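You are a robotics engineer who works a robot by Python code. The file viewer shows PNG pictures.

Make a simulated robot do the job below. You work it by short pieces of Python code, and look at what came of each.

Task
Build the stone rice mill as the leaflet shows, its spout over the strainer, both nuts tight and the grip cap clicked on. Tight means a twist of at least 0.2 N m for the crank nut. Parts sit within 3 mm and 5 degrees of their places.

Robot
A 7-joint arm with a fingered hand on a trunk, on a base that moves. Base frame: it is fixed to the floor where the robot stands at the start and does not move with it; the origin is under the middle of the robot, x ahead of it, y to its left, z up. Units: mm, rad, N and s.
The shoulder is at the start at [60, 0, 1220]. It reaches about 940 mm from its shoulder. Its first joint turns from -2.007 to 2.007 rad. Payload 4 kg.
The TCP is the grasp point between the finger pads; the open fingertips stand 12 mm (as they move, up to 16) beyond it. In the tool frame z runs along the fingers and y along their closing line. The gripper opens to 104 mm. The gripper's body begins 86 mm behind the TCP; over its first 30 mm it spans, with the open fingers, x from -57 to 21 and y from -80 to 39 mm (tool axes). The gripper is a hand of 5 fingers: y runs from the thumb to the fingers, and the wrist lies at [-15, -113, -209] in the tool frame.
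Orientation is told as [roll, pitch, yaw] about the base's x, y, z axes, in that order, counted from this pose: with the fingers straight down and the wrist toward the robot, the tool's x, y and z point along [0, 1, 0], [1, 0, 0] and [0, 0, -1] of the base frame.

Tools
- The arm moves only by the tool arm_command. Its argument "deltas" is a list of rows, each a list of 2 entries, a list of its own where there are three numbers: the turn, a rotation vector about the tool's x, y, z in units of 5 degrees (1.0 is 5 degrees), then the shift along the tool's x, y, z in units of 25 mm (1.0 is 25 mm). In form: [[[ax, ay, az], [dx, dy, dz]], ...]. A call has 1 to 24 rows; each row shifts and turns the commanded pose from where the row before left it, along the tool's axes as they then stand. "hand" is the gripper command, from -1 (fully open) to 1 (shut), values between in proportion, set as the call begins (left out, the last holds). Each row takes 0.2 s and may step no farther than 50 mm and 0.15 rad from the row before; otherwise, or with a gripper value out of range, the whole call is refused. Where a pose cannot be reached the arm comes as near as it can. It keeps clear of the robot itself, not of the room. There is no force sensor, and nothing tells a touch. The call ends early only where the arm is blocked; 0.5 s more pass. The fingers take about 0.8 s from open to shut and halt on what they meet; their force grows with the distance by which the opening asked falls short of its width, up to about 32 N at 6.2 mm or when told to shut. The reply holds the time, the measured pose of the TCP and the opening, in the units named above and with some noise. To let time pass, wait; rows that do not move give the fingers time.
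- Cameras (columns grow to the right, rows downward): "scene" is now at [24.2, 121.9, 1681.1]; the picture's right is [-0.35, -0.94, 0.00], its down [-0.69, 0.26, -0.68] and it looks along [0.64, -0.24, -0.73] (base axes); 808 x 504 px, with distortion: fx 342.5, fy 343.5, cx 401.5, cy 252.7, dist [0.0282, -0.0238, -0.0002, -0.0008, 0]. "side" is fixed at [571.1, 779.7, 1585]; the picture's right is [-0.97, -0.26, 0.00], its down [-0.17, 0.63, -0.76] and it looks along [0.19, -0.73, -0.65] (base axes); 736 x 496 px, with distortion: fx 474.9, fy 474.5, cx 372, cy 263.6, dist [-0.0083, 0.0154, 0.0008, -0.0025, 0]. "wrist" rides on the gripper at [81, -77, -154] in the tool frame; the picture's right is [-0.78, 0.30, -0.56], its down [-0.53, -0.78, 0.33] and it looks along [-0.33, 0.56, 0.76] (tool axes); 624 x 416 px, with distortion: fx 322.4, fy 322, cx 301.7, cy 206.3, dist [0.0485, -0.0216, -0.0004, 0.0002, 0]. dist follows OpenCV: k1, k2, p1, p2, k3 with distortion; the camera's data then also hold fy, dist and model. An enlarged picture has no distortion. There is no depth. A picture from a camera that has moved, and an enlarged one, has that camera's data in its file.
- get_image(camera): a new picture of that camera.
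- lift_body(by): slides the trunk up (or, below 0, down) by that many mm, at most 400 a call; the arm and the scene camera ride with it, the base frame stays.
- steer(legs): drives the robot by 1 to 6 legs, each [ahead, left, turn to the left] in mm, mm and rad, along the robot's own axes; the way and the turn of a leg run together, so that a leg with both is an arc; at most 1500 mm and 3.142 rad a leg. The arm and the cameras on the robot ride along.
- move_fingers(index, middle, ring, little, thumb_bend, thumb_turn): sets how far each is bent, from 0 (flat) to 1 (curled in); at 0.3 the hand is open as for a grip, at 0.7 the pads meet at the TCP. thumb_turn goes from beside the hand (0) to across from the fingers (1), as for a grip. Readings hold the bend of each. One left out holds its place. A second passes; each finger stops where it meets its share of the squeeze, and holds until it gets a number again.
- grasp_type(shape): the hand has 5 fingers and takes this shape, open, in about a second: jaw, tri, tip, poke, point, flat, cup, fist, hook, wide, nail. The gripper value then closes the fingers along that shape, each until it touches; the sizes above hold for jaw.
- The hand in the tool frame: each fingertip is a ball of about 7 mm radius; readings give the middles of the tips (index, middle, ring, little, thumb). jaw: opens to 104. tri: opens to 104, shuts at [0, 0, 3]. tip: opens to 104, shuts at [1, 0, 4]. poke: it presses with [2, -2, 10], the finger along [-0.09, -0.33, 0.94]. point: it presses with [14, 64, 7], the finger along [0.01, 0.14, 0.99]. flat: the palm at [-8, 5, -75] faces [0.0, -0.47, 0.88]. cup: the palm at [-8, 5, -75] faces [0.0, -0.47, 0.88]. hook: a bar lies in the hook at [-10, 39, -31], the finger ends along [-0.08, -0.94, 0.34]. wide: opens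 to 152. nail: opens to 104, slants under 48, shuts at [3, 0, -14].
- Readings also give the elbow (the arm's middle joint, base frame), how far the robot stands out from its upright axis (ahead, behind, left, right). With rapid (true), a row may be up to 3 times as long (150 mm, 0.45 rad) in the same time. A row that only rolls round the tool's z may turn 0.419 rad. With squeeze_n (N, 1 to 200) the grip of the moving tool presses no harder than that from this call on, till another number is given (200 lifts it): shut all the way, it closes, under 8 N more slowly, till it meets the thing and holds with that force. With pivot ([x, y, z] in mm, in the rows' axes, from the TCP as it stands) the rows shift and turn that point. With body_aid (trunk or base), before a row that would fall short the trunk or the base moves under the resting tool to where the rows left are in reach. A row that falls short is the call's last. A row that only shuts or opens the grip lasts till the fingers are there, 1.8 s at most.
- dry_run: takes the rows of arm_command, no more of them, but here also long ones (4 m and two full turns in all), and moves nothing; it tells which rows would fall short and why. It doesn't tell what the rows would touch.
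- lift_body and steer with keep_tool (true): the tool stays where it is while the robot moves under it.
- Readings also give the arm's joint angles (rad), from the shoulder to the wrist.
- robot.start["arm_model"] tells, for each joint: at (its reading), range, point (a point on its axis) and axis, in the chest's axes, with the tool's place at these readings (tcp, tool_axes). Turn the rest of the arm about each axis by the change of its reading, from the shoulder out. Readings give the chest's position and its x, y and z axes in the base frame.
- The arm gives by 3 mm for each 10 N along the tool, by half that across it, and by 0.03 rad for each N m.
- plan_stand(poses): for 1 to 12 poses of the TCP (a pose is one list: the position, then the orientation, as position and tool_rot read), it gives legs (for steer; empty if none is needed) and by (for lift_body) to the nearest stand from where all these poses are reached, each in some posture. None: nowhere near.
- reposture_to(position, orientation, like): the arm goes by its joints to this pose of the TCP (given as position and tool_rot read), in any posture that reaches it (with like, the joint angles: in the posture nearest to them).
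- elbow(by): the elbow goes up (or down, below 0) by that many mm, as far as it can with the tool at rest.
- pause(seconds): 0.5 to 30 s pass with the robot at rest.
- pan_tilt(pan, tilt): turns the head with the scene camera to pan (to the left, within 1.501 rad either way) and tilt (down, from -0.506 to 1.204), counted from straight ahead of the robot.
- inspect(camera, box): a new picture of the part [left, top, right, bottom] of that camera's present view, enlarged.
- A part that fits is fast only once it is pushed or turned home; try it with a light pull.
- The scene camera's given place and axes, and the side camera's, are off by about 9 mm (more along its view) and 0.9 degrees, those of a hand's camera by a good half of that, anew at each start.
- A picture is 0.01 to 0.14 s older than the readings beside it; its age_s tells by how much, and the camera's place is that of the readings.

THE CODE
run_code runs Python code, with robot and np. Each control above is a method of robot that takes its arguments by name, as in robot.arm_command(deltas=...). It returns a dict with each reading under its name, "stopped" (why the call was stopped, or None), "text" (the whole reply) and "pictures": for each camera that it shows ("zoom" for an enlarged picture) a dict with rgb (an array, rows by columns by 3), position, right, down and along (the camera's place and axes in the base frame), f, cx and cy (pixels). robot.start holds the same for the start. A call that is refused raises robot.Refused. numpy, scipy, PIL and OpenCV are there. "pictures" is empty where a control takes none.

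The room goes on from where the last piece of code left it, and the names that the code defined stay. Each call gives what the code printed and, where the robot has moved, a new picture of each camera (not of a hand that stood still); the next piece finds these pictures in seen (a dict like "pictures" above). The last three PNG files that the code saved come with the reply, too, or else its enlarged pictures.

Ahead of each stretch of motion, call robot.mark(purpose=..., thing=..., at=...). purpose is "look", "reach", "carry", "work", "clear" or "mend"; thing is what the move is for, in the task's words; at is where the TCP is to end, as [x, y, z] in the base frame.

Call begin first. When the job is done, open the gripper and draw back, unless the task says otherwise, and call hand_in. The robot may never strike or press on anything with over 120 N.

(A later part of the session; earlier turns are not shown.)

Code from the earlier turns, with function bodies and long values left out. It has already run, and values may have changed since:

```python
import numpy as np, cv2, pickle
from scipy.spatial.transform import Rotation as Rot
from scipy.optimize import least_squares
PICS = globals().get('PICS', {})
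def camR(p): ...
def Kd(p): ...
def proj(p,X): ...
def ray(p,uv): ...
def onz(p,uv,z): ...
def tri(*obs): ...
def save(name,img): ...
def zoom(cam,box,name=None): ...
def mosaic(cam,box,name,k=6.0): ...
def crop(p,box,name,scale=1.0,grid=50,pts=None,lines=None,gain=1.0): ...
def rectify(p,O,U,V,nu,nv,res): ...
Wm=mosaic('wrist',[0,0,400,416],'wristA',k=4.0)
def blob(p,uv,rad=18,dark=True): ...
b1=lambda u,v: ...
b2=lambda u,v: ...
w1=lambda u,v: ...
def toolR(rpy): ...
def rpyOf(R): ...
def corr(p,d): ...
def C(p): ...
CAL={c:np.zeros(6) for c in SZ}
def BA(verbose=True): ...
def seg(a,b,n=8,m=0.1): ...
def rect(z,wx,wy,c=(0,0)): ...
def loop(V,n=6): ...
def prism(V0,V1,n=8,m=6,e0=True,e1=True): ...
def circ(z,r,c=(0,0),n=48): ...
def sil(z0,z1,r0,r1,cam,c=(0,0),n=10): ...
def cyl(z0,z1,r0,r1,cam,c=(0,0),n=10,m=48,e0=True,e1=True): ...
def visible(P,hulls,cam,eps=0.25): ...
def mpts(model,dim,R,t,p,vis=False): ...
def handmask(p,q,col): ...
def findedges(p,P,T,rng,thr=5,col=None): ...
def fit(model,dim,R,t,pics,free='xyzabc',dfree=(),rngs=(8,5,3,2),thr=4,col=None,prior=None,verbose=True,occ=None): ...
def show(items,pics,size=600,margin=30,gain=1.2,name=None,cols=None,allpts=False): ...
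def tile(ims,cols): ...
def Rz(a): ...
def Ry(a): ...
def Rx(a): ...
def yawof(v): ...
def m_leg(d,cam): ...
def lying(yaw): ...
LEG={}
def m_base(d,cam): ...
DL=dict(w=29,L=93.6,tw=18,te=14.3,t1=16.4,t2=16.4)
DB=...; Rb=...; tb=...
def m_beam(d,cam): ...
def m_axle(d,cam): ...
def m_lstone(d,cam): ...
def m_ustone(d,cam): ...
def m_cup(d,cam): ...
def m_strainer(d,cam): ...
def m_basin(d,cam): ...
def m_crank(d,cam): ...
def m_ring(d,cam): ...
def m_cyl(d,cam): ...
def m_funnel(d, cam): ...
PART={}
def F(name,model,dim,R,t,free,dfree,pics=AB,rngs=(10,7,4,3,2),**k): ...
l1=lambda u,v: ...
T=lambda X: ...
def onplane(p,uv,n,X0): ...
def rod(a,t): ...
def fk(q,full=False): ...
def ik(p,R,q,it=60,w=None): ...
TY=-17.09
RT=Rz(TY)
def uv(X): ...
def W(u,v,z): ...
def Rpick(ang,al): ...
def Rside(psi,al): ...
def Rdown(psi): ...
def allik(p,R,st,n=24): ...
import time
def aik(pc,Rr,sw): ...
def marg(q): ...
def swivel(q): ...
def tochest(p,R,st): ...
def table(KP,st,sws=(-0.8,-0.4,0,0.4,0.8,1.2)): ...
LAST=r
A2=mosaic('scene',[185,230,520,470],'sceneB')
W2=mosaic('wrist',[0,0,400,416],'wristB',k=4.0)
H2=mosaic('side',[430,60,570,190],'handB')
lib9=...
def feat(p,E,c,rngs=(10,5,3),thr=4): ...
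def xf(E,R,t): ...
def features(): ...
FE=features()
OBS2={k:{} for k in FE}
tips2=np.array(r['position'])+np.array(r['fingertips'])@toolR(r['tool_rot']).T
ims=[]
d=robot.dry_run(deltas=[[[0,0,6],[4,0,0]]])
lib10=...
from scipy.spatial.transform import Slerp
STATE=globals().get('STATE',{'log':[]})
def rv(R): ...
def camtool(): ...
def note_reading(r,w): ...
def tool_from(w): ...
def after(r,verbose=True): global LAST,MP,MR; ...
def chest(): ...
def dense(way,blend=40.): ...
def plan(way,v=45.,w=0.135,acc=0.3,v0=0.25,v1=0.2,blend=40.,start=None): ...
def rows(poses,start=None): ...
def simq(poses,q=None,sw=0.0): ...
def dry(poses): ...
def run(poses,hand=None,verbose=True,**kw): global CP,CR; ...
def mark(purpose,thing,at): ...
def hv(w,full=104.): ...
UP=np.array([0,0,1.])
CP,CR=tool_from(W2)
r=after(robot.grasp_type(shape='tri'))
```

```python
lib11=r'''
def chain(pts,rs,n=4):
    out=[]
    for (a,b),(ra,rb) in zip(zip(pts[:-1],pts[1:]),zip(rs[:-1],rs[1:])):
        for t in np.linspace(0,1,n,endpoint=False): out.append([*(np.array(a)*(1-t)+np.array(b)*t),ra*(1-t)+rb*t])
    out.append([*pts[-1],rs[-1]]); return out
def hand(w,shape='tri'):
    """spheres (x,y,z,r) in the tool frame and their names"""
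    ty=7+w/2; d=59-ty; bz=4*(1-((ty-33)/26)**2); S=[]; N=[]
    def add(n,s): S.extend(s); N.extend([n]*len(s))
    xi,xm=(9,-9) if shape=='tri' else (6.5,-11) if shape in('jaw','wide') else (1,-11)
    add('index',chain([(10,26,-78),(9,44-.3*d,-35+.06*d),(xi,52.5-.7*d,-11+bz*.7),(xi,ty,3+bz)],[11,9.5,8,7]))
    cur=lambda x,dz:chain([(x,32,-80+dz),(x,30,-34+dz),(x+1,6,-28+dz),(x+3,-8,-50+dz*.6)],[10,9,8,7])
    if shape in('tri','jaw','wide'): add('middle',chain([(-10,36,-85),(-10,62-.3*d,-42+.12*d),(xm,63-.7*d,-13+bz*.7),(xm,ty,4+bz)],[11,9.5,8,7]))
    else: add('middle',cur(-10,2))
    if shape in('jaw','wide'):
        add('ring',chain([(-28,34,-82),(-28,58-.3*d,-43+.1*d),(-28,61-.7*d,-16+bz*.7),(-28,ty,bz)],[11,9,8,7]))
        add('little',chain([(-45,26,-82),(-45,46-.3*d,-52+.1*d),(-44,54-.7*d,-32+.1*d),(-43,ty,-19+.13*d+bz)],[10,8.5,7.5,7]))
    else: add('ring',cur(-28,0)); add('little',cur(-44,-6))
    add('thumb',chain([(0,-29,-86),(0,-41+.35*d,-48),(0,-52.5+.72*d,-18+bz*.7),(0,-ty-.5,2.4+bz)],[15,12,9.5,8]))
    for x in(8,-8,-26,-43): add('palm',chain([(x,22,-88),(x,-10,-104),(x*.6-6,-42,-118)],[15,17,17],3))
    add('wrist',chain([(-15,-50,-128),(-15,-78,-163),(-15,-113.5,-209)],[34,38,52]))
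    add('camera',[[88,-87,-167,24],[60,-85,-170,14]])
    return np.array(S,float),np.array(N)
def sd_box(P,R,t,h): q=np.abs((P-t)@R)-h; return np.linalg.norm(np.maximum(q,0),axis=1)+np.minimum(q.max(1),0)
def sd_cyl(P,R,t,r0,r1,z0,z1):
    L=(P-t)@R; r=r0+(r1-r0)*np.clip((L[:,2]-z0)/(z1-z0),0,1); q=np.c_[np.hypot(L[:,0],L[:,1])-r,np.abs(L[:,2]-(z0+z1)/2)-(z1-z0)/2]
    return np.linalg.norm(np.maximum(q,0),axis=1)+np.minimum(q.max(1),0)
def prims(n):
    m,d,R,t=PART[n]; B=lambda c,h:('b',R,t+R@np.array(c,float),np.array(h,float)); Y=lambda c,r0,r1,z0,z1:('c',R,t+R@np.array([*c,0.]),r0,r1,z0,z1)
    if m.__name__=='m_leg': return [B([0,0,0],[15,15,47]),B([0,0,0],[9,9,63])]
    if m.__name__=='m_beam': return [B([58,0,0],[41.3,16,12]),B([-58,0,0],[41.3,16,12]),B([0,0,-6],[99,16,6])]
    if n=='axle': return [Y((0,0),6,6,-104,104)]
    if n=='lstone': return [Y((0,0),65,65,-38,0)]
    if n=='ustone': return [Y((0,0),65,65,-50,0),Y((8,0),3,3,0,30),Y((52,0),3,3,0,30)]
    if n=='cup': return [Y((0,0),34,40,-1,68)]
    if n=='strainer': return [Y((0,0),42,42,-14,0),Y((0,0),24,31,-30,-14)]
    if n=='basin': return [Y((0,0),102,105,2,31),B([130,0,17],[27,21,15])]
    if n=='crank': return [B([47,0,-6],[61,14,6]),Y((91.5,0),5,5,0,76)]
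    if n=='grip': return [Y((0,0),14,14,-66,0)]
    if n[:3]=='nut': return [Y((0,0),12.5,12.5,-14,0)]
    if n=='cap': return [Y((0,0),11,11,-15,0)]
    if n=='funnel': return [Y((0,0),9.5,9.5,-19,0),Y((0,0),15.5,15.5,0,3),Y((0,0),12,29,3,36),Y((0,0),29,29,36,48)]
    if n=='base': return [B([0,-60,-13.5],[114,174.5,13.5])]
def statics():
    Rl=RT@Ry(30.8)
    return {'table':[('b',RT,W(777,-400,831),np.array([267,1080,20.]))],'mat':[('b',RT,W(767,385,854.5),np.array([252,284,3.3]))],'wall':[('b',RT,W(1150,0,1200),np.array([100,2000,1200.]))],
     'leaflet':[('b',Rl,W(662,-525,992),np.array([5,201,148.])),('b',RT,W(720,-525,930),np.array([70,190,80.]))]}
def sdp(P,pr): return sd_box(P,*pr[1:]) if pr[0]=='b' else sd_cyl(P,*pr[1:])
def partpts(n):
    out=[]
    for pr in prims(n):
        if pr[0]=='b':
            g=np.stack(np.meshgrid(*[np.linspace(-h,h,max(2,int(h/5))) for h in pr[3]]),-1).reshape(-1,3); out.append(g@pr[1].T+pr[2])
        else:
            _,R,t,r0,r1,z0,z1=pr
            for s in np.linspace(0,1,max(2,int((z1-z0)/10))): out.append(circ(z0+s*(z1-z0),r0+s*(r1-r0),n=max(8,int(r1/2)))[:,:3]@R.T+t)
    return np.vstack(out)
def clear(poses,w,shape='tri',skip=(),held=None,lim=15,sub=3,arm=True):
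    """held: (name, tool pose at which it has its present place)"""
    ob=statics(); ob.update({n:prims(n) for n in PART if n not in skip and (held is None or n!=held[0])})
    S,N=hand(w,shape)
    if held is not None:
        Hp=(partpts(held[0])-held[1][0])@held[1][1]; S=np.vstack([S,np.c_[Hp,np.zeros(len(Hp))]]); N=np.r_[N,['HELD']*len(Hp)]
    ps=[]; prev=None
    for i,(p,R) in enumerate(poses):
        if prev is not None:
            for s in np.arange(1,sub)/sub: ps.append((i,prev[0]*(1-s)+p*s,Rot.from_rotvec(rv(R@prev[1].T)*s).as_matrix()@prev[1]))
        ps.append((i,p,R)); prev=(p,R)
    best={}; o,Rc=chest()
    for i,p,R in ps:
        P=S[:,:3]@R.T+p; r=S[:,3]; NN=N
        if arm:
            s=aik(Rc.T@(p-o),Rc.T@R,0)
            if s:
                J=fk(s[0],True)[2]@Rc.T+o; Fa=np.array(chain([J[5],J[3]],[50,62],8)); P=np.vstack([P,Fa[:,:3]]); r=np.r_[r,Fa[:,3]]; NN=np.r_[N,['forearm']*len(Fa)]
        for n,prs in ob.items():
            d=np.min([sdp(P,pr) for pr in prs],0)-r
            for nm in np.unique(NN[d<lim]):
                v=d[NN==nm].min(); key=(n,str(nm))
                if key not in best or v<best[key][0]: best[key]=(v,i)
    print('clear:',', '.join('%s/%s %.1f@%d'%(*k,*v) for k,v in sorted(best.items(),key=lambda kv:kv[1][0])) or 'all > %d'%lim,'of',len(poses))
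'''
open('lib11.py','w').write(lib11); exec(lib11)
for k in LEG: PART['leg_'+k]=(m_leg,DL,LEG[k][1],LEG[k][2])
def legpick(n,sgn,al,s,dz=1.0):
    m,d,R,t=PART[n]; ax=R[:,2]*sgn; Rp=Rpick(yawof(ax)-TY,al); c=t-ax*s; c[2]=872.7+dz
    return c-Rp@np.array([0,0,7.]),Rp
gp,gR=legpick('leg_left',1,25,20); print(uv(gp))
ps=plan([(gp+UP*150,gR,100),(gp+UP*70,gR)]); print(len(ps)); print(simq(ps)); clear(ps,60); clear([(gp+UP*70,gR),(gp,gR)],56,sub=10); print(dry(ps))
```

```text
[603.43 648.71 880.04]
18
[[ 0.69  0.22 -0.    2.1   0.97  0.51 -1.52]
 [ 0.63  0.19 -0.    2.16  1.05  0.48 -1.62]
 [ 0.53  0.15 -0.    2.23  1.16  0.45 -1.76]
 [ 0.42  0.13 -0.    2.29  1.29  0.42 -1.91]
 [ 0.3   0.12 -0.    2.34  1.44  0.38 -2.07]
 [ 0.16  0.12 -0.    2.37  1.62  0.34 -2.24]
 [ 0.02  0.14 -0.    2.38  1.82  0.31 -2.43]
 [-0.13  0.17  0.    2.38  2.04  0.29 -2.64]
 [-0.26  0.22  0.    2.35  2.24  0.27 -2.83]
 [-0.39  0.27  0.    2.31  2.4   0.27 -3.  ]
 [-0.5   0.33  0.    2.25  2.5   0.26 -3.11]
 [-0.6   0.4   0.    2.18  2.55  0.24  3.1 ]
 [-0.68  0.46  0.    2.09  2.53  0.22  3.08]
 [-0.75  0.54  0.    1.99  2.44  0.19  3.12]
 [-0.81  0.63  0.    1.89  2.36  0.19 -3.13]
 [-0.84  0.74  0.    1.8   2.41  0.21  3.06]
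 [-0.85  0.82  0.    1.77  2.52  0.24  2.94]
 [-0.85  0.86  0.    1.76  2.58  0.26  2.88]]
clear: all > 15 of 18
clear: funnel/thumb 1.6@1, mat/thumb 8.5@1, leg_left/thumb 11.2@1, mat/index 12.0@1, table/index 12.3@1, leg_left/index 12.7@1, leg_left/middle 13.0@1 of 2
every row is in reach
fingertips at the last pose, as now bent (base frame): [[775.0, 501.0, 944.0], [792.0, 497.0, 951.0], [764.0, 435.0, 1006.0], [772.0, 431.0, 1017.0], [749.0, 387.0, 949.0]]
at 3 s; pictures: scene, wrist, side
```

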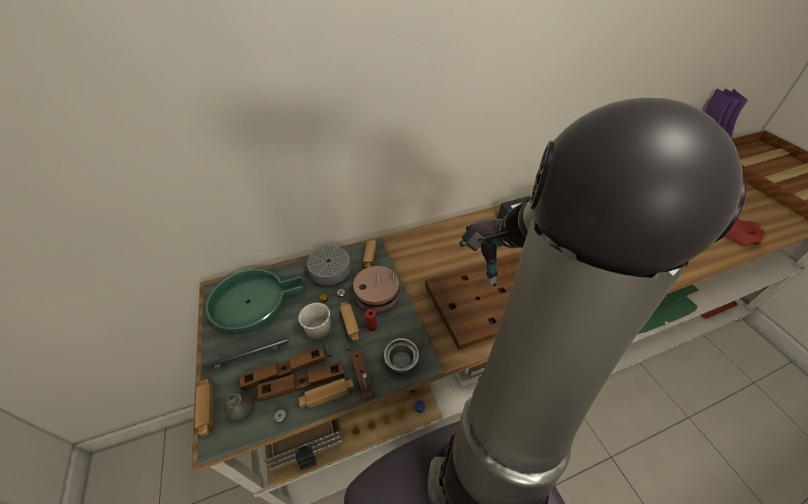

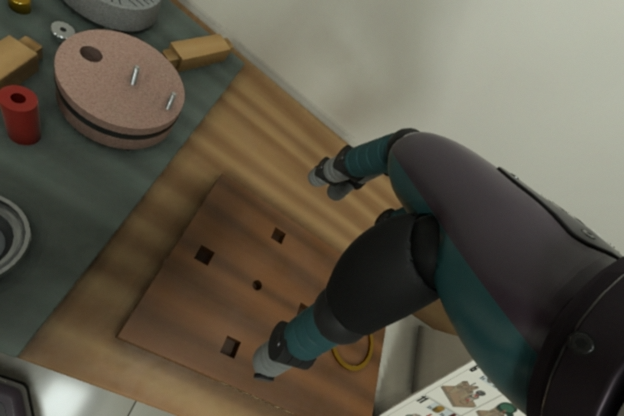

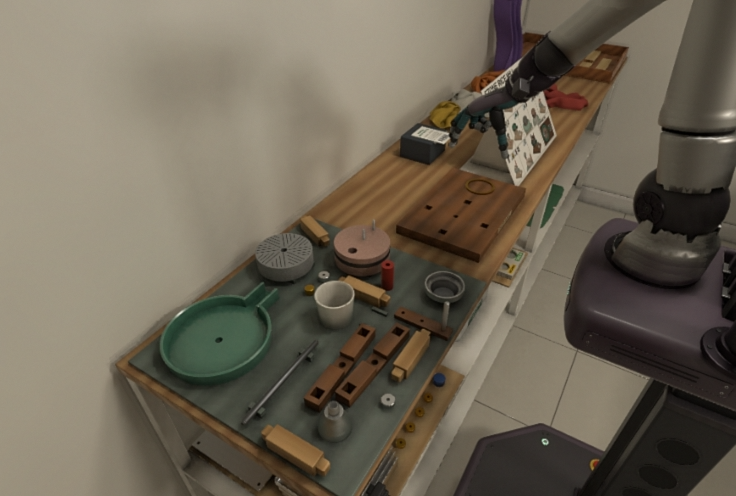

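```python
def likeq(p,R,branch,sw=0.0):
    o,Rc=chest(); s=aik(Rc.T@(p-o),Rc.T@R,sw)[:2]; return [q for q in s if np.sign(q[5])==branch][0]
def jpath(q1,n=16):
    o,Rc=chest(); q0=np.array(LAST['joint angles']); out=[]
    for s in np.linspace(0,1,n+1)[1:]:
        p,R=fk(q0+(q1-q0)*s); out.append((Rc@p+o,Rc@R))
    return out
def repost(p,R,q):
    global CP,CR
    r=robot.reposture_to(position=[float(x) for x in p],orientation=[float(x) for x in rpyOf(R)],like=[float(x) for x in q]); CP,CR=np.array(p,float),R.copy(); return after(r)
gp,gR=legpick('leg_left',1,25,18); hp=gp+UP*110
q1=likeq(hp,gR,-1); print(q1); jp=jpath(q1); print(np.array([uv(p) for p,R in jp[::3]])); clear(jp,102)
mark('reach','leg',gp); r=repost(hp,gR,q1); print(r['text'])
```

```text
[-0.85  0.76  0.    1.77 -0.79 -0.2  -0.03]
[[ 629.85   16.39 1104.85]
 [ 677.26   88.32 1074.5 ]
 [ 724.66  187.71 1053.23]
 [ 747.89  325.95 1035.59]
 [ 714.96  491.66 1016.04]
 [ 605.6   648.83  990.4 ]]
clear: all > 15 of 16
t 7.8 stopped None | tcp uvz [605.88 648.09 990.09] err(uvz) [ 0.46 -0.63  0.05] rot err deg(uvz) [-0.08 -0.09 -0.12] | w 102.0 q [-0.84  0.75  0.01  1.78 -0.75 -0.2  -0.07] chest z 1219.7
time: 7.8
position: [769.7, 441.4, 990.2]
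tool_rot: [-0.437, 0.001, 1.279]
gripper_width: 102.0
shape: tri
bend: [0.31, 0.3, 0.95, 0.96, 0.3, 0.97]
fingertips: [[9.0, 57.2, 2.6], [-9.0, 59.7, 4.0], [-24.7, -7.1, -55.1], [-35.7, -8.1, -62.9], [0.2, -60.2, 1.5]]
joint angles: [-0.843, 0.754, 0.005, 1.785, -0.754, -0.204, -0.07]
elbow: [495.7, 246.3, 1476.6]
trunk travel left (down, up): [-800.0, 190.0]
robot x, y, heading: [235.0, 136.4, -0.286]
stands out: [462.0, 276.0, 519.0, 276.0]
chest position: [236.3, 138.4, 1219.7]
chest axes: [[0.9598, -0.2806, -0.0011], [0.2806, 0.9598, -0.0019], [0.0016, 0.0015, 1.0]]
head pan, tilt: [-0.358, 0.82]
at 8 s; pictures: scene, wrist, side, 106_zoom.png
```

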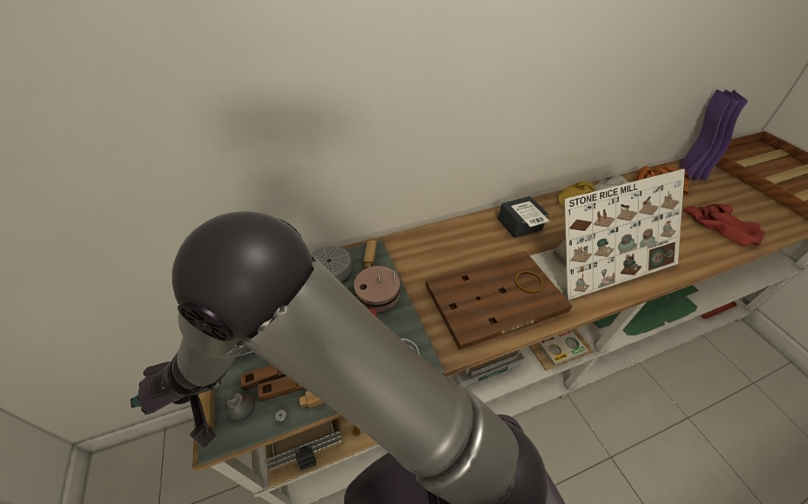

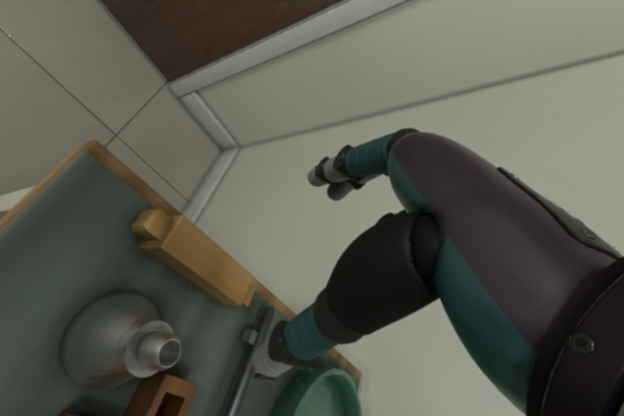

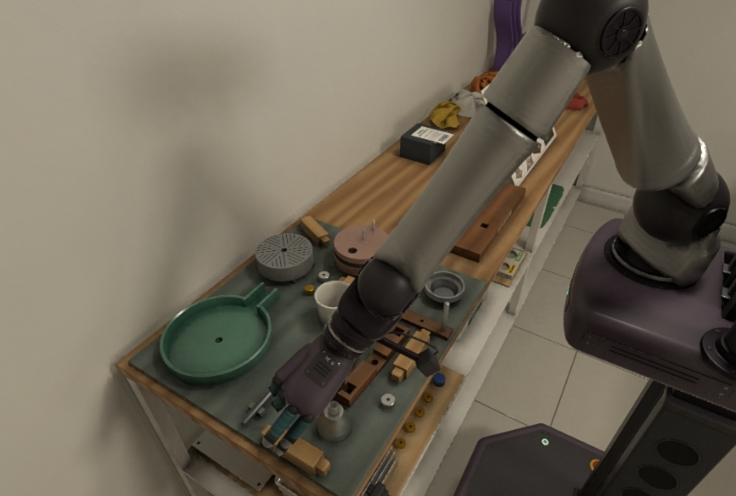

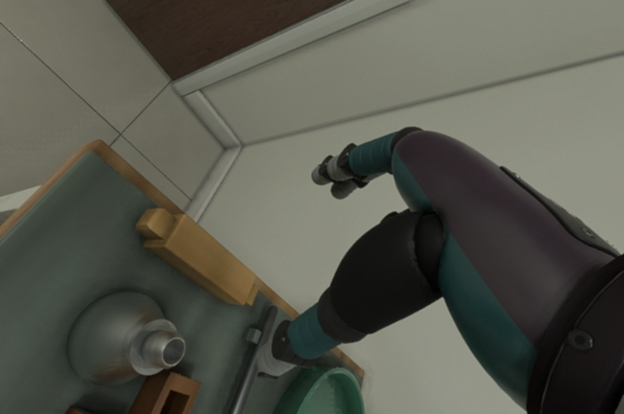

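```python
LB=mosaic('scene',[555,160,700,305],'leafB'); cl=C(LB)
O=W(736,-324,1118); U=RT@np.array([0,-1,0.]); V=(W(587.4,-324,867)-O); V/=np.linalg.norm(V)
im=rectify(cl,O-U*8-V*6,U,V,420,310,4.0); save('leaf',im)
W3=mosaic('wrist',[0,130,380,416],'wristC',k=4.0); S3=mosaic('scene',[400,230,600,360],'sceneC'); H3=mosaic('side',[220,330,400,490],'handC')
```

```text
at 8 s; pictures: leaf.png
```

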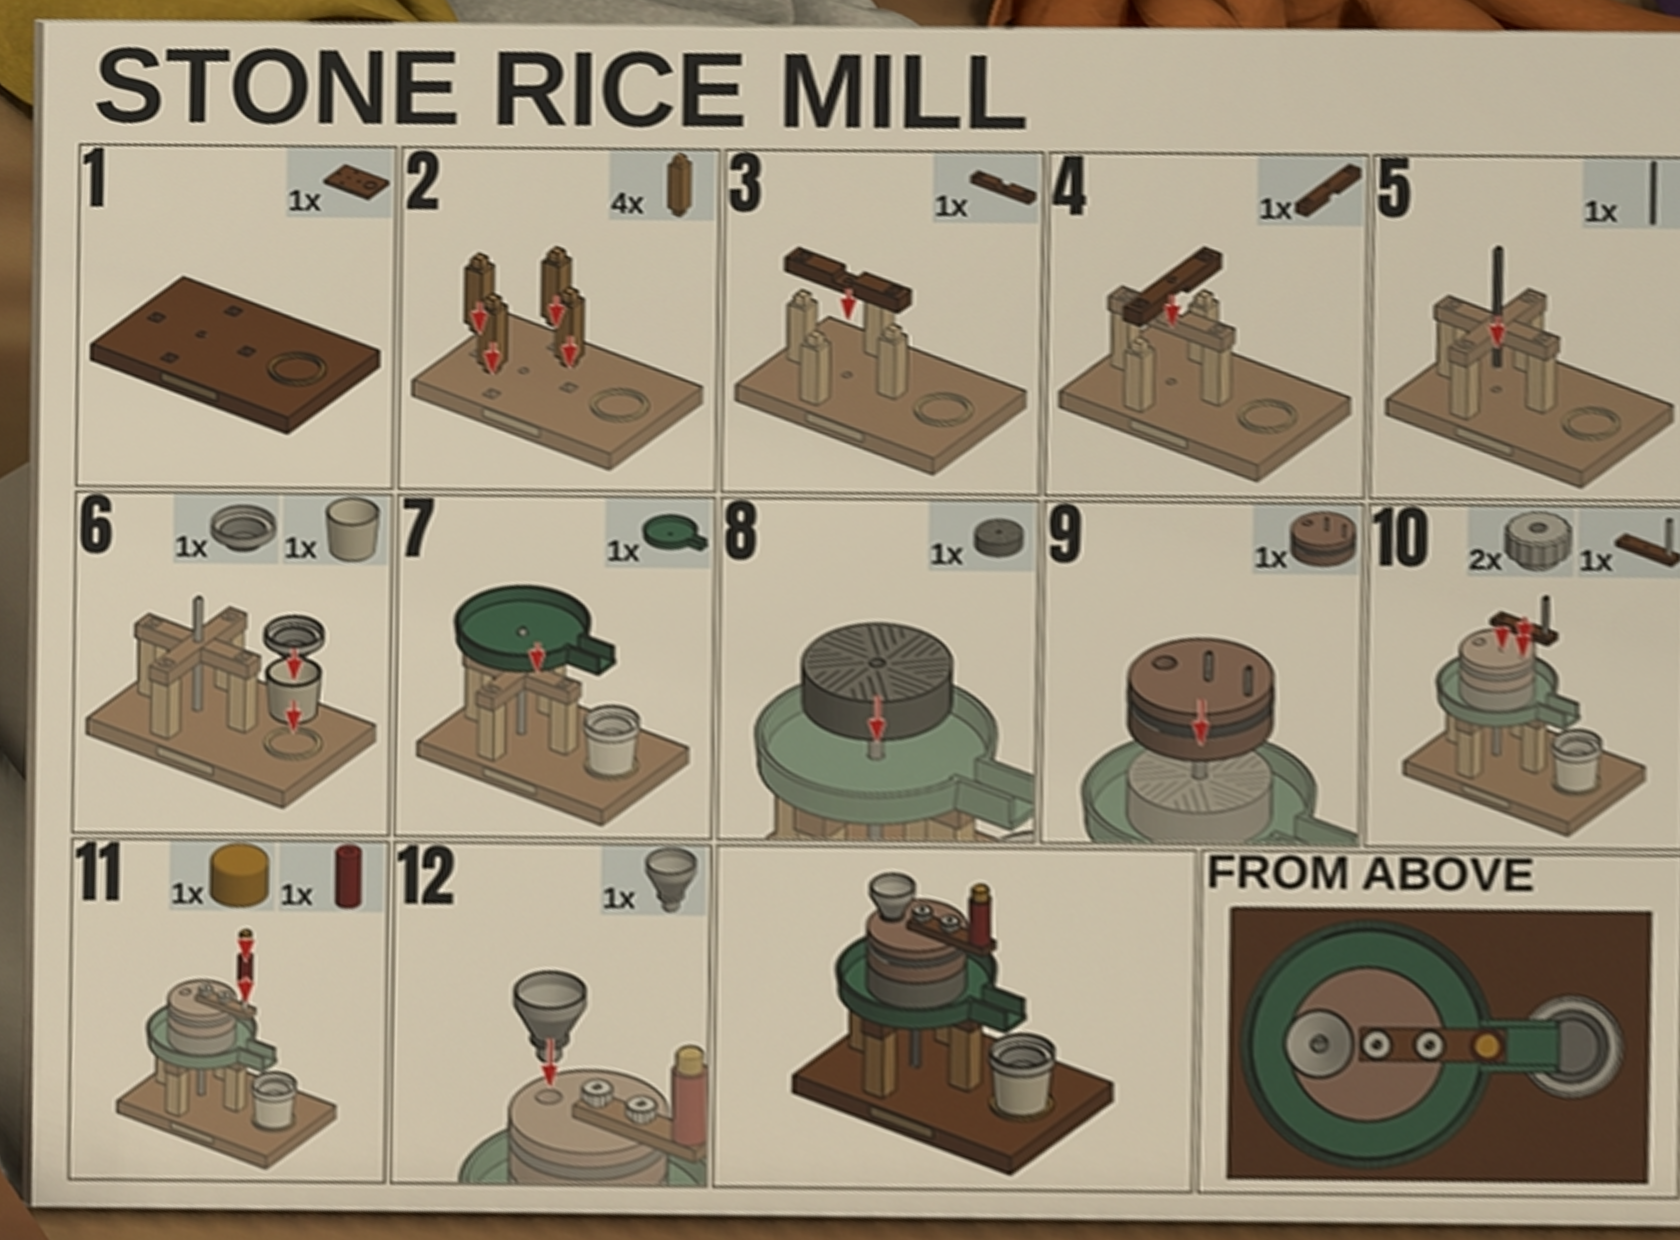

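```python
def features2():
    FE=features()
    def add(n,part,E,c): m,d,R,t=PART[part]; FE[n]=(xf(E,R,t),R@np.array(c,float)+t)
    add('fsp','funnel',circ(-18.6,7.6,n=32),[0,0,-18.6]); add('fcol','funnel',circ(0,15.4,n=40),[0,0,0])
    add('ring','base',circ(4,38.6,(-0.3,-169.7),n=48),[-0.3,-169.7,4])
    add('llE','leg_left',loop(rect(-63.2,14.3,14.3),6),[0,0,-63.2]); add('lmE','leg_mid',loop(rect(-63.2,14.3,14.3),6),[0,0,-63.2])
    return FE
FE=features2()
for k in FE: OBS2.setdefault(k,{})
for n in('sceneA','sideA','wristA','sceneB','wristB','wristC','sceneC'):
    p=C(n); s=''
    for k,(E,c) in FE.items():
        if n in OBS2[k] or (k=='lmE' and n=='sideA'): continue
        if (c-p['position'])@p['along']<50: continue
        q,e=feat(p,E,c,(20,10,5,3) if n[:5]=='wrist' else (5,3))
        if q is not None and e<0.9: OBS2[k][n]=q; s+=' %s%s'%(k,np.round(q-proj(p,c)[0],1))
    print(n,s)
show([PART['leg_left'],PART['funnel']],['wristC','handC'],800,name='c1')
```

```text
sceneA  fsp[ 1.2 -0.2] fcol[0.  0.1] ring[-0.4  2.6] llE[-0.3 -0.1] lmE[ 0.1 -0.6]
sideA  fsp[-0.2  0.2] fcol[-0.1  0. ] llE[ 0.5 -0.5]
wristA 
sceneB  fsp[-2.4 -0.8] fcol[-2.1 -0.7] llE[-3.4 -0.2] lmE[-0.5 -1. ]
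wristB  grip[  0.5 -10.9]
wristC 
sceneC  mF[0.8 0.4] mN[ 0.7 -0.1] mL[0.7 0.3] mR[1.  0.1] hC[0.7 0. ]
at 8 s; pictures: c1.png
```

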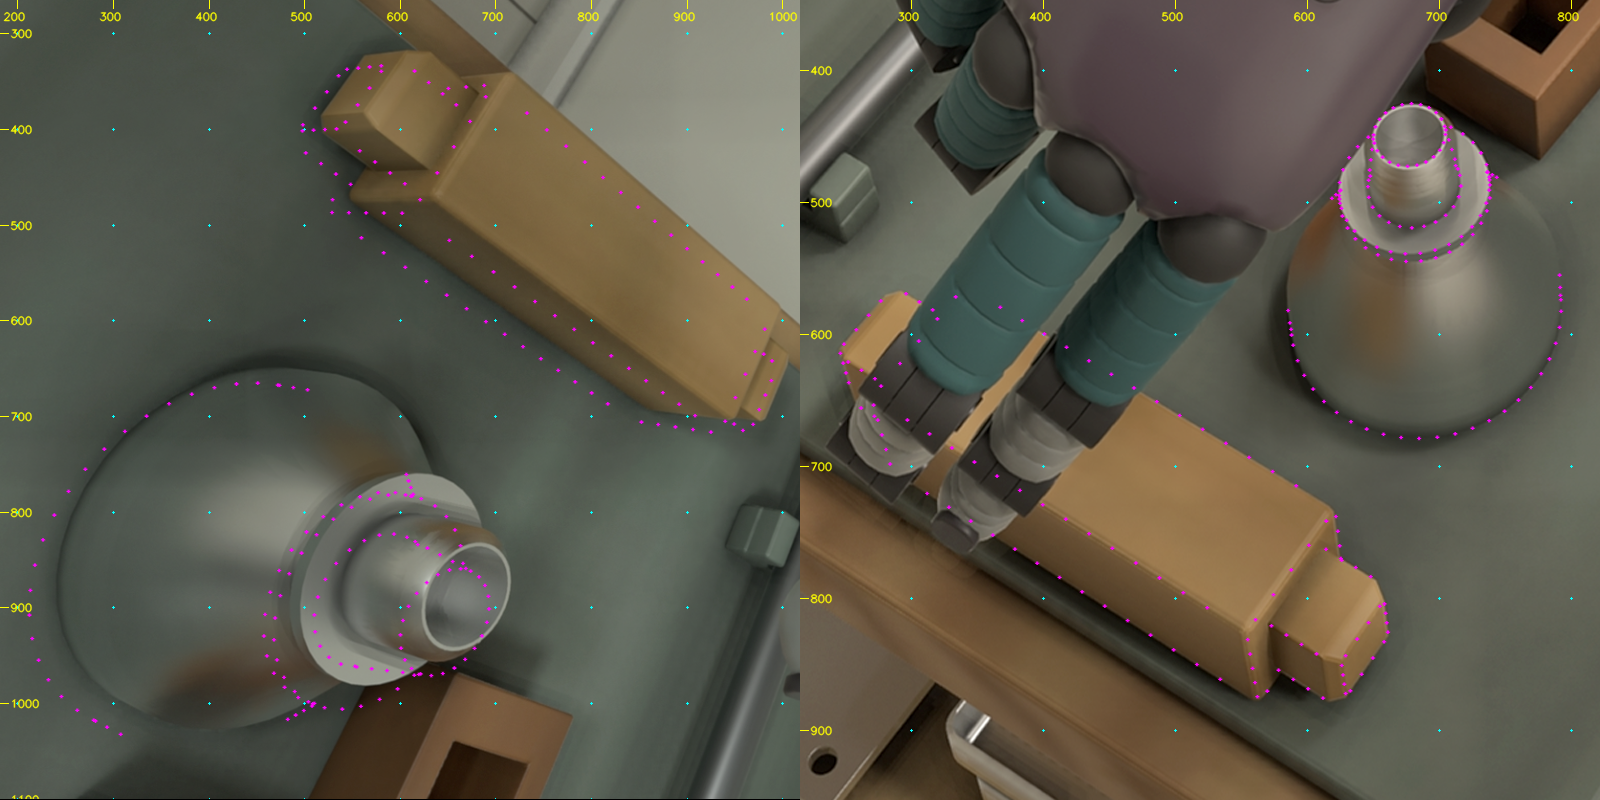

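```python
def addobs(n,sh=(0,0),rngs=(12,7,4,3),keys=None,emax=1.3):
    p=C(n); p=dict(p); p['cx']+=sh[0]; p['cy']+=sh[1]; s=''
    for k,(E,c) in FE.items():
        if (keys and k not in keys) or (c-p['position'])@p['along']<50: continue
        q,e=feat(p,E,c,rngs)
        if q is not None and e<emax: OBS2.setdefault(k,{})[n]=q; s+=' %s%s%.1f'%(k,np.round(q-proj(p,c)[0]+sh,1),e)
    print(n,s)
addobs('wristC',(23,-19),keys=['fsp','fcol','llE','bm2l'],emax=2.5)
OBS2.pop('ring')
tipsB=tool_from(W2)[0]+np.array(robot.start['fingertips'])@tool_from(W2)[1].T
tipsA=tool_from(Wm)[0]+np.array(robot.start['fingertips'])@tool_from(Wm)[1].T
KNOWN=[('sceneA',(1668.5,368),tipsA[0]),('sceneA',(1842.5,585),tipsA[4]),('leafA',(334,634),tipsA[0]),('leafA',(674.5,661),tipsA[4]),
('wristA',(1264,713),tipsA[0]),('wristA',(1342,763),tipsA[1]),('wristA',(1422,801),tipsA[2]),('wristA',(1057,1440),tipsA[4]),
('sceneB',(1659.5,100),tipsB[0]),('sceneB',(1833,313),tipsB[4]),('handB',(132,506.5),tipsB[0]),('handB',(444,572.5),tipsB[4])]
LEVEL=[['hC','mL','mF','mR','mN'],['cr1','cr2'],['bm1','bm2'],['bm1l','bm1r','bm2l','bm2r'],['nutA','nutB'],['llE','lmE'],['feed','ust']]
lib12=r'''
from scipy.sparse import lil_matrix
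def BA2(verbose=True,sp=(0.0008,0.4),tipsd=1.2):
    names=[k for k in OBS2 if len(OBS2[k])>=2]; X0=np.array([tri(*[(C(n),uv_) for n,uv_ in OBS2[k].items()])[0] for k in names])
    cams=['scene','side','wrist']; pn=sorted({n for k in names for n in OBS2[k] if PICS[n]['cam']!='side'}); sc=np.array([.01,.01,.01,1,1,1]); o=18+6*len(pn)
    byp={}
    for i,k in enumerate(names):
        for n,q in OBS2[k].items(): byp.setdefault(n,[]).append((i,q))
    def f(x):
        cal={c:x[6*i:6*i+6]*sc for i,c in enumerate(cams)}; X=x[o:].reshape(-1,3); ex={n:x[18+6*i:24+6*i]*sc for i,n in enumerate(pn)}; r=[]; pc={}
        def g(n):
            if n not in pc:
                p=corr(PICS[n],cal[PICS[n]['cam']]); pc[n]=corr(p,ex[n]) if n in ex else p
            return pc[n]
        for n,L in byp.items():
            p=g(n); Xi=X[[i for i,q in L]]; s=p['f']/np.linalg.norm(Xi-p['position'],axis=1)
            r.append(((proj(p,Xi)-np.array([q for i,q in L]))/np.maximum(0.4,0.15*s)[:,None]).ravel())
        for n,q,Xk in KNOWN:
            p=g(n); r.append((proj(p,Xk)[0]-q)/(p['f']/np.linalg.norm(Xk-p['position']))/tipsd)
        for L in LEVEL:
            z=np.array([X[names.index(k),2] for k in L if k in names]); r.append((z-z.mean())/0.2)
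        for c in cams: r.append(cal[c]/np.array([.01,.01,.01,5,5,8])/(0.6 if c=='wrist' else 1))
        for n in pn: r.append(ex[n]/np.array([sp[0]]*3+[sp[1]]*3))
        return np.concatenate(r)
    x0=np.r_[np.concatenate([CAL[c]/sc for c in cams]),np.zeros(6*len(pn)),X0.ravel()]
    s=least_squares(f,x0,loss='soft_l1',f_scale=2,max_nfev=15); x=s.x
    for i,c in enumerate(cams): CAL[c]=x[6*i:6*i+6]*sc
    for i,n in enumerate(pn): PICS[n]['extra']=x[18+6*i:24+6*i]*sc
    X=dict(zip(names,x[o:].reshape(-1,3)))
    if verbose:
        for c in cams: print(c,np.degrees(CAL[c][:3]),CAL[c][3:])
        for n in pn: print(' ',n,np.degrees(PICS[n]['extra'][:3]),PICS[n]['extra'][3:],'rms',round(float(np.sqrt(np.mean([np.sum((proj(C(n),X[names[i]])[0]-q)**2) for i,q in byp[n]]))),2))
        print('tips mm',[np.round((proj(C(n),Xk)[0]-q)/(PICS[n]['f']/np.linalg.norm(Xk-PICS[n]['position'])),1).tolist() for n,q,Xk in KNOWN])
        print({k:uv(X[k]).round(1).tolist() for k in('hC','mL','mR','mF','mN','llE','basin','lstone','bm2')},'span',np.linalg.norm(X['mL']-X['mR']),np.linalg.norm(X['mF']-X['mN']),'cost',s.cost)
        cov=np.linalg.inv(s.jac.T@s.jac); i=o+3*names.index('hC'); print('sd hC',np.sqrt(np.diag(cov))[i:i+3])
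    return X
'''
open('lib12.py','w').write(lib12); exec(lib12)
t0=time.time(); PT2=BA2(); print(time.time()-t0)
```

```text
wristC  fsp[ 22.8 -26.4]0.8 llE[ 22.2 -15.9]0.2
scene [0.67 0.05 0.57] [-0.89  6.63 -6.76]
side [0.48 0.2  0.25] [-3.18 -3.68 -0.24]
wrist [ 0.05 -0.19 -0.02] [-2.79  7.12 -2.44]
  sceneA [-0.   -0.    0.02] [ 0.15  0.02 -0.46] rms 0.24
  sceneB [ 0.01  0.01 -0.02] [-0.13  0.17  0.3 ] rms 0.16
  sceneC [ 0.   -0.01  0.  ] [-0.04 -0.01 -0.  ] rms 0.06
  wristA [0.03 0.04 0.03] [ 0.49 -0.63  0.37] rms 0.15
  wristB [-0.02  0.03 -0.02] [0.14 0.42 0.52] rms 0.13
  wristC [ 0.02  0.15 -0.01] [-1.08  0.62 -1.45] rms 0.86
tips mm [[-0.8, 0.5], [-0.0, 0.1], [-0.7, 0.2], [0.4, 0.4], [0.8, -0.9], [-0.0, 0.4], [0.6, 1.1], [0.5, -1.7], [-1.3, -1.4], [-0.7, -0.8], [-2.2, -1.1], [-1.2, -0.9]]
{'hC': [673.3, -76.1, 878.2], 'mL': [673.3, 3.6, 878.1], 'mR': [673.2, -156.0, 878.2], 'mF': [753.0, -76.2, 878.1], 'mN': [593.6, -76.1, 878.2], 'llE': [563.5, 649.6, 873.3], 'basin': [902.5, 545.4, 865.4], 'lstone': [937.2, 296.9, 908.5], 'bm2': [610.1, 434.3, 869.8]} span 159.63483513649498 159.42301164358827 cost 40.32315346795905
sd hC [0.65 0.66 0.83]
1.6607508659362793
at 8 s; pictures: none, as the robot has not moved
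```

```python
def refit(names,pics,free=None,verbose=False):
    for n in names:
        m,d,R,t=PART[n]; fr=free or ('xyzc' if n[:3] in('leg','bea','axl','bas','cra','ust') else 'xyz')
        d,R2,t2=fit(m,d,R,t,pics,fr,rngs=(4,3,2),verbose=False); PART[n]=(m,d,R2,t2)
        if verbose: print(n,uv(t2),uv(t2-t),round(np.degrees(rv(R2@R.T)[2]),2))
DB.update(ro=38.6,ri=34.7,rx=0,ry=-169.7,rh=4)
PART['basin'][1].update(hf=8.7); PART['ustone'][1].update(rs=3,hs=30); PART['cup'][1].update(ri=37); PART['strainer'][1].update(r=42.3,ri=39.3)
for n in('nutA','nutB'): PART[n][1].update(h=12,r=12.3,ri=3.2)
refit(list(PART),['sceneA','sideA','sceneB'],verbose=True)
gp,gR=legpick('leg_left',1,25,18); print(uv(gp))
ps=plan([(gp,gR)],v=30); clear(ps,46)
mark('reach','leg',gp); r=run(ps,hand=hv(46,102)); print(r['fingertips'],r['bend'])
```

```text
beamN [610.08 434.28 870.22] [0.37 0.9  0.29] -0.05
beamF [658.6  471.12 870.16] [0.36 0.95 0.44] -0.06
axle [731.52 554.97 871.32] [0.26 1.   0.81] 0.01
lstone [937.12 296.96 908.43] [0.42 0.56 0.61] 0.0
ustone [794.87 187.97 919.7 ] [0.63 0.52 0.31] 0.78
cup [743.14 370.86 860.11] [0.35 0.79 0.57] 0.0
strainer [581.24 190.48 890.4 ] [-0.49  1.53  2.77] 0.0
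basin [902.55 545.44 856.55] [0.16 0.93 0.97] 0.11
crank [626.47 294.19 870.01] [0.28 0.68 0.1 ] -0.01
grip [700.46 232.58 923.98] [0.3  0.62 0.3 ] 0.0
nutA [835.09 286.47 871.9 ] [0.36 0.61 0.39] 0.0
nutB [546.72 492.56 872.65] [ 0.    0.7  -0.35] 0.0
cap [836.38 338.47 872.78] [0.39 0.72 0.58] 0.0
funnel [600.51 577.44 906.06] [0.48 1.06 0.39] 0.0
base [673.32 -76.18 878.13] [0.07 0.17 0.1 ] -0.02
leg_near [558.71 384.28 873.03] [0.38 0.88 0.02] -0.01
leg_mid [729.69 286.44 872.92] [0.61 0.63 0.22] 0.02
leg_left [626.77 650.06 872.97] [0.38 1.16 0.65] -0.08
leg_far [954.75 162.93 872.68] [0.71 0.37 0.68] -0.12
[605.81 649.92 880.04]
clear: funnel/thumb 6.4@5, leg_left/thumb 7.2@5, leg_left/index 7.8@4, leg_left/middle 7.9@4, mat/thumb 8.5@5, mat/index 9.3@5, table/index 11.9@5, mat/middle 14.8@5 of 6
t 9.5 stopped None | tcp uvz [604.35 648.34 879.9 ] err(uvz) [-1.46 -1.58 -0.14] rot err deg(uvz) [-0.05  0.02 -0.07] | w 45.4 q [-0.98  1.04 -0.17  1.71 -0.53 -0.43 -0.18] chest z 1219.7
[[9.3, 29.7, 4.0], [-9.1, 30.7, 3.4], [-24.7, -7.1, -55.1], [-37.0, -9.4, -62.3], [0.4, -30.0, 3.4]] [0.52, 0.53, 0.95, 0.96, 0.53, 1.0]
at 10 s; pictures: scene, wrist, side, 132_zoom.png
```

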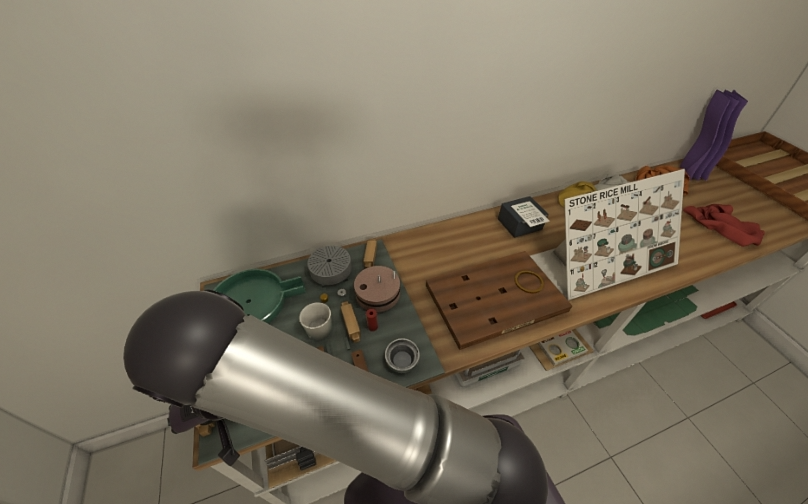

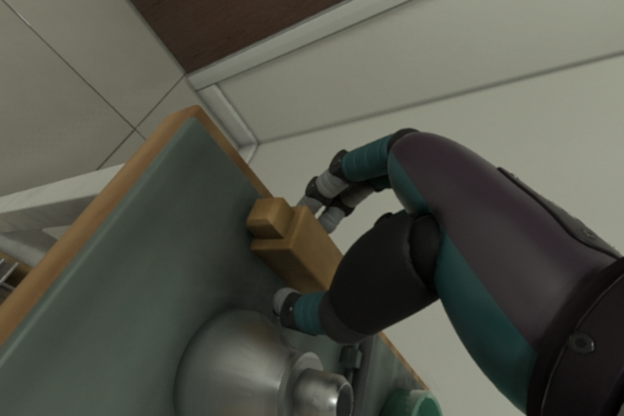

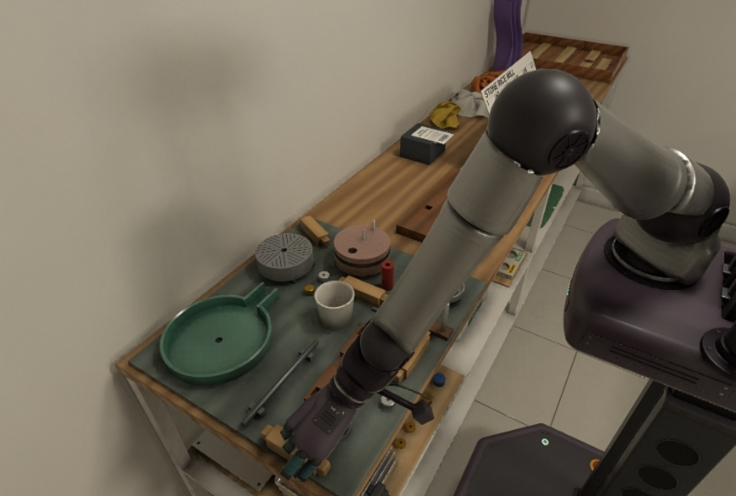

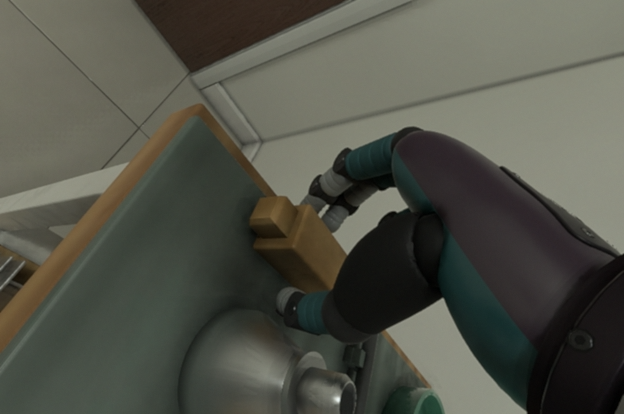

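```python
def after(r,verbose=True):
    global LAST,MP,MR
    LAST=r; w=robot.get_image(camera='wrist')['pictures']['wrist']
    note_reading(r,w); MP,MR=tool_from(w); STATE['w']=w
    if verbose:
        print('t',r['time'],'stopped',r['stopped'],'| tcp',uv(MP).round(1),'err',uv(MP-CP).round(1),uv(np.array(r['position'])-CP).round(1),'rot',np.degrees(uv(rv(MR@CR.T))).round(2),'| w',r['gripper_width'],'q',np.array(r['joint angles']),'cz',r['chest position'][2])
    return r
W4=mosaic('wrist',[150,130,420,416],'wristD',k=4.0); H4=mosaic('side',[240,380,370,490],'handD'); STATE['poseD']=(MP.copy(),MR.copy(),LAST)
FE=features2(); addobs('wristD',keys=['fsp','fcol','llE'],rngs=(20,12,7,4,3),emax=2.5)
show([PART['leg_left']],['wristD','handD'],800,name='c2',margin=100)
mark('reach','leg',gp)
r=run([(CP,CR)],hand=1.0); print(r['fingertips'],r['bend'])
```

```text
wristD  llE[ 0.2 -4.4]0.2
t 11.0 stopped None | tcp [604.1 648.3 879.8] err [-1.7 -1.6 -0.2] [-1.5 -1.2  0.5] rot [-0.05  0.01 -0.08] | w 23.6 q [-0.98  1.04 -0.17  1.71 -0.53 -0.43 -0.18] cz 1219.6
[[8.4, 19.4, 4.7], [-9.3, 19.7, 3.0], [-25.0, -6.9, -59.1], [-35.9, -8.0, -64.8], [0.0, -18.0, 2.5]] [0.61, 0.61, 0.97, 0.98, 0.6, 1.0]
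at 11 s; pictures: scene, wrist, side, c2.png
```

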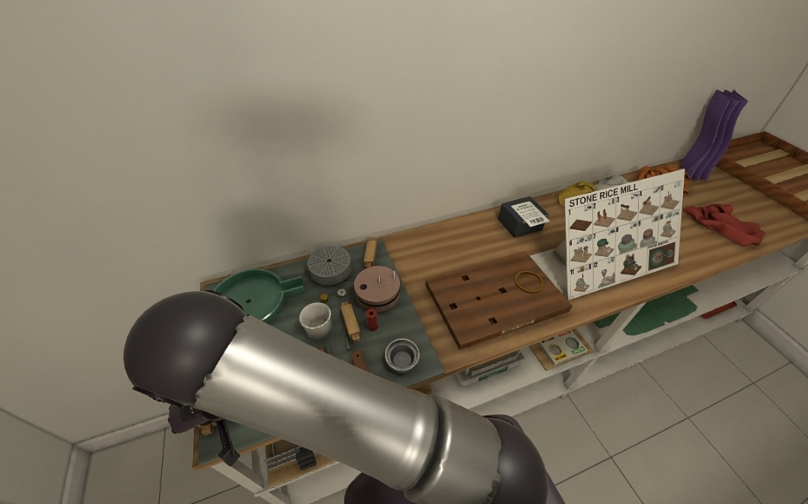

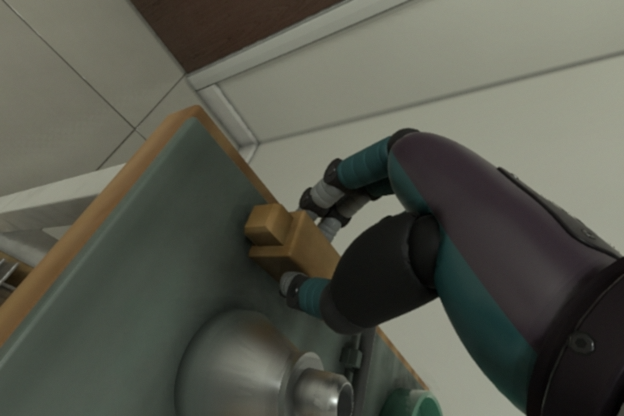

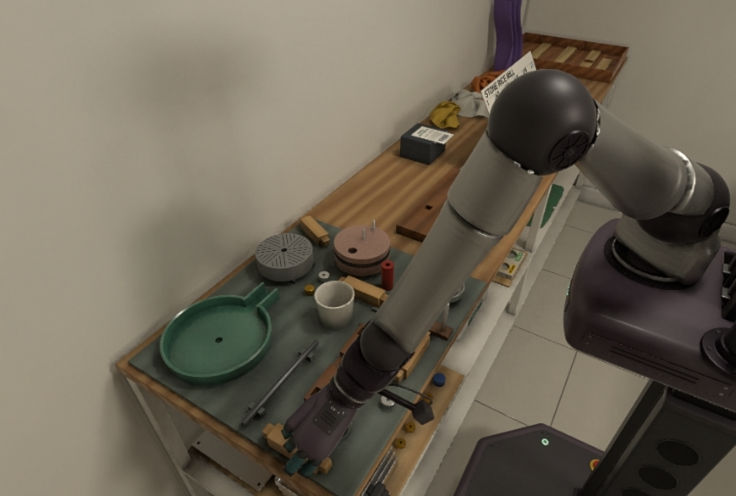

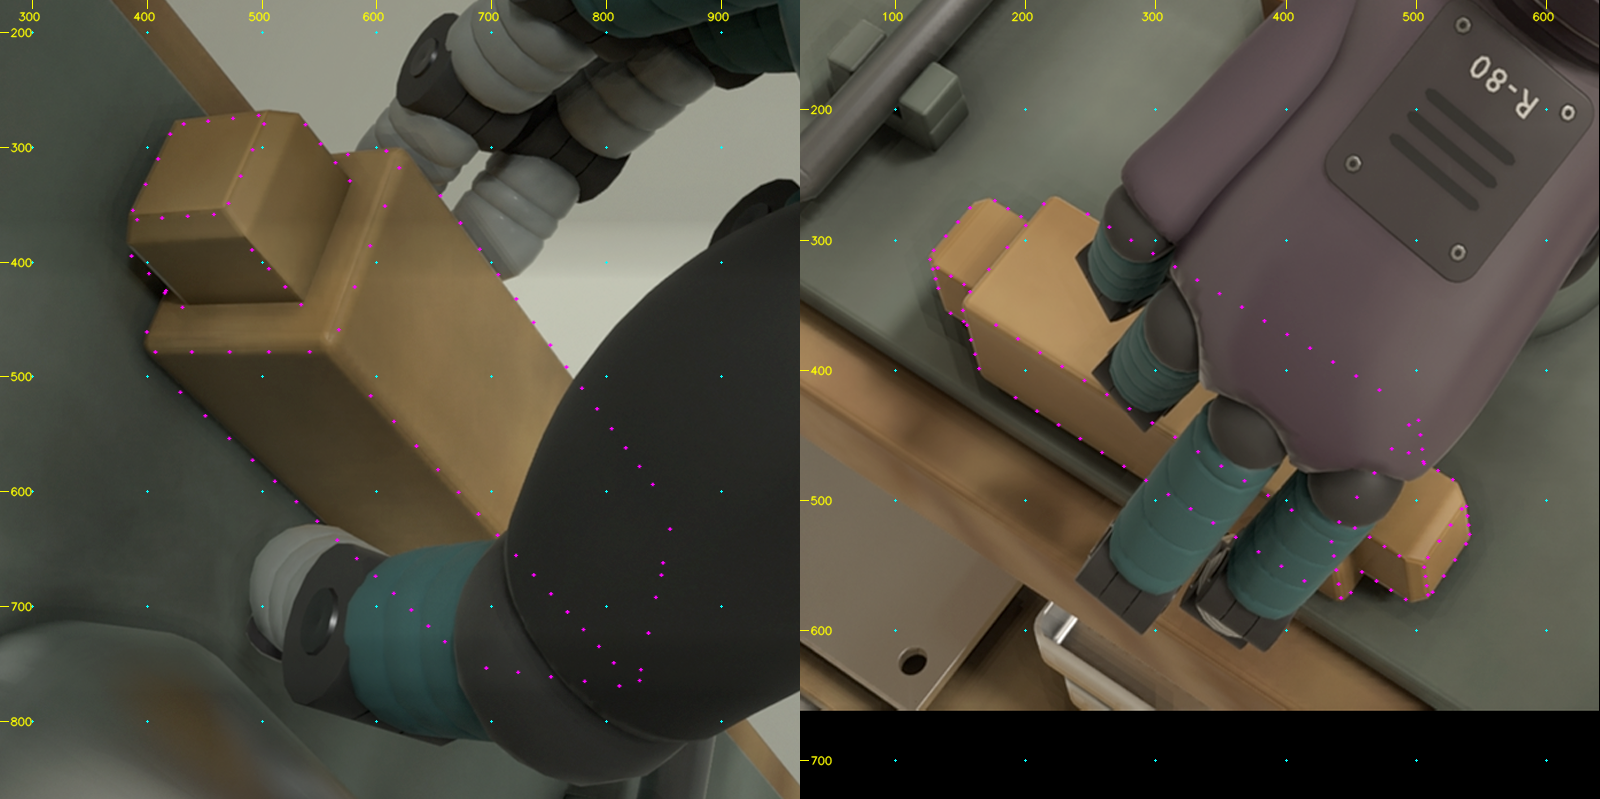

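```python
wood=lambda c:(c[...,0]>c[...,2]*1.55)&(c[...,0]>c[...,1]*1.1)&(c[...,0]>35)
def occ_hand(w=None,shape='tri',pose=None):
    p,R=pose or (MP,MR); S,N=hand(LAST['gripper_width'] if w is None else w,shape); S=S[N!='camera']; return np.c_[S[:,:3]@R.T+p,S[:,3]]
_vis0=globals().get('_vis0',visible)
def visible(P,hulls,cam,eps=0.25):
    if isinstance(hulls,np.ndarray):
        D=cam-P; L=np.linalg.norm(D,axis=1); D=D/L[:,None]; V=hulls[None,:,:3]-P[:,None]; t=np.clip((V*D[:,None]).sum(2),0,L[:,None]-25)
        return (np.linalg.norm(V-t[...,None]*D[:,None],axis=2)>hulls[None,:,3]+1.5).all(1)
    return _vis0(P,hulls,cam,eps)
W5=mosaic('wrist',[200,160,380,340],'w',k=4.0); H5=mosaic('side',[240,380,370,490],'s')
m,d,R,t=PART['leg_left']; d,R2,t2=fit(m,d,R,t,['w','s'],'xyzabc',rngs=(30,20,12,7,4,3),col=wood,occ=occ_hand())
print(uv(t2-t),np.degrees(uv(rv(R2@R.T))))
show([(m,d,R2,t2)],['w','s'],800,name='c3',margin=100)
```

```text
fit t [788.97 434.25 873.6 ] n,med [(52, 0.52), (52, 0.42)] {}
[-0.25 -3.13  0.63] [-0.74 -0.29  0.77]
at 11 s; pictures: c3.png
```

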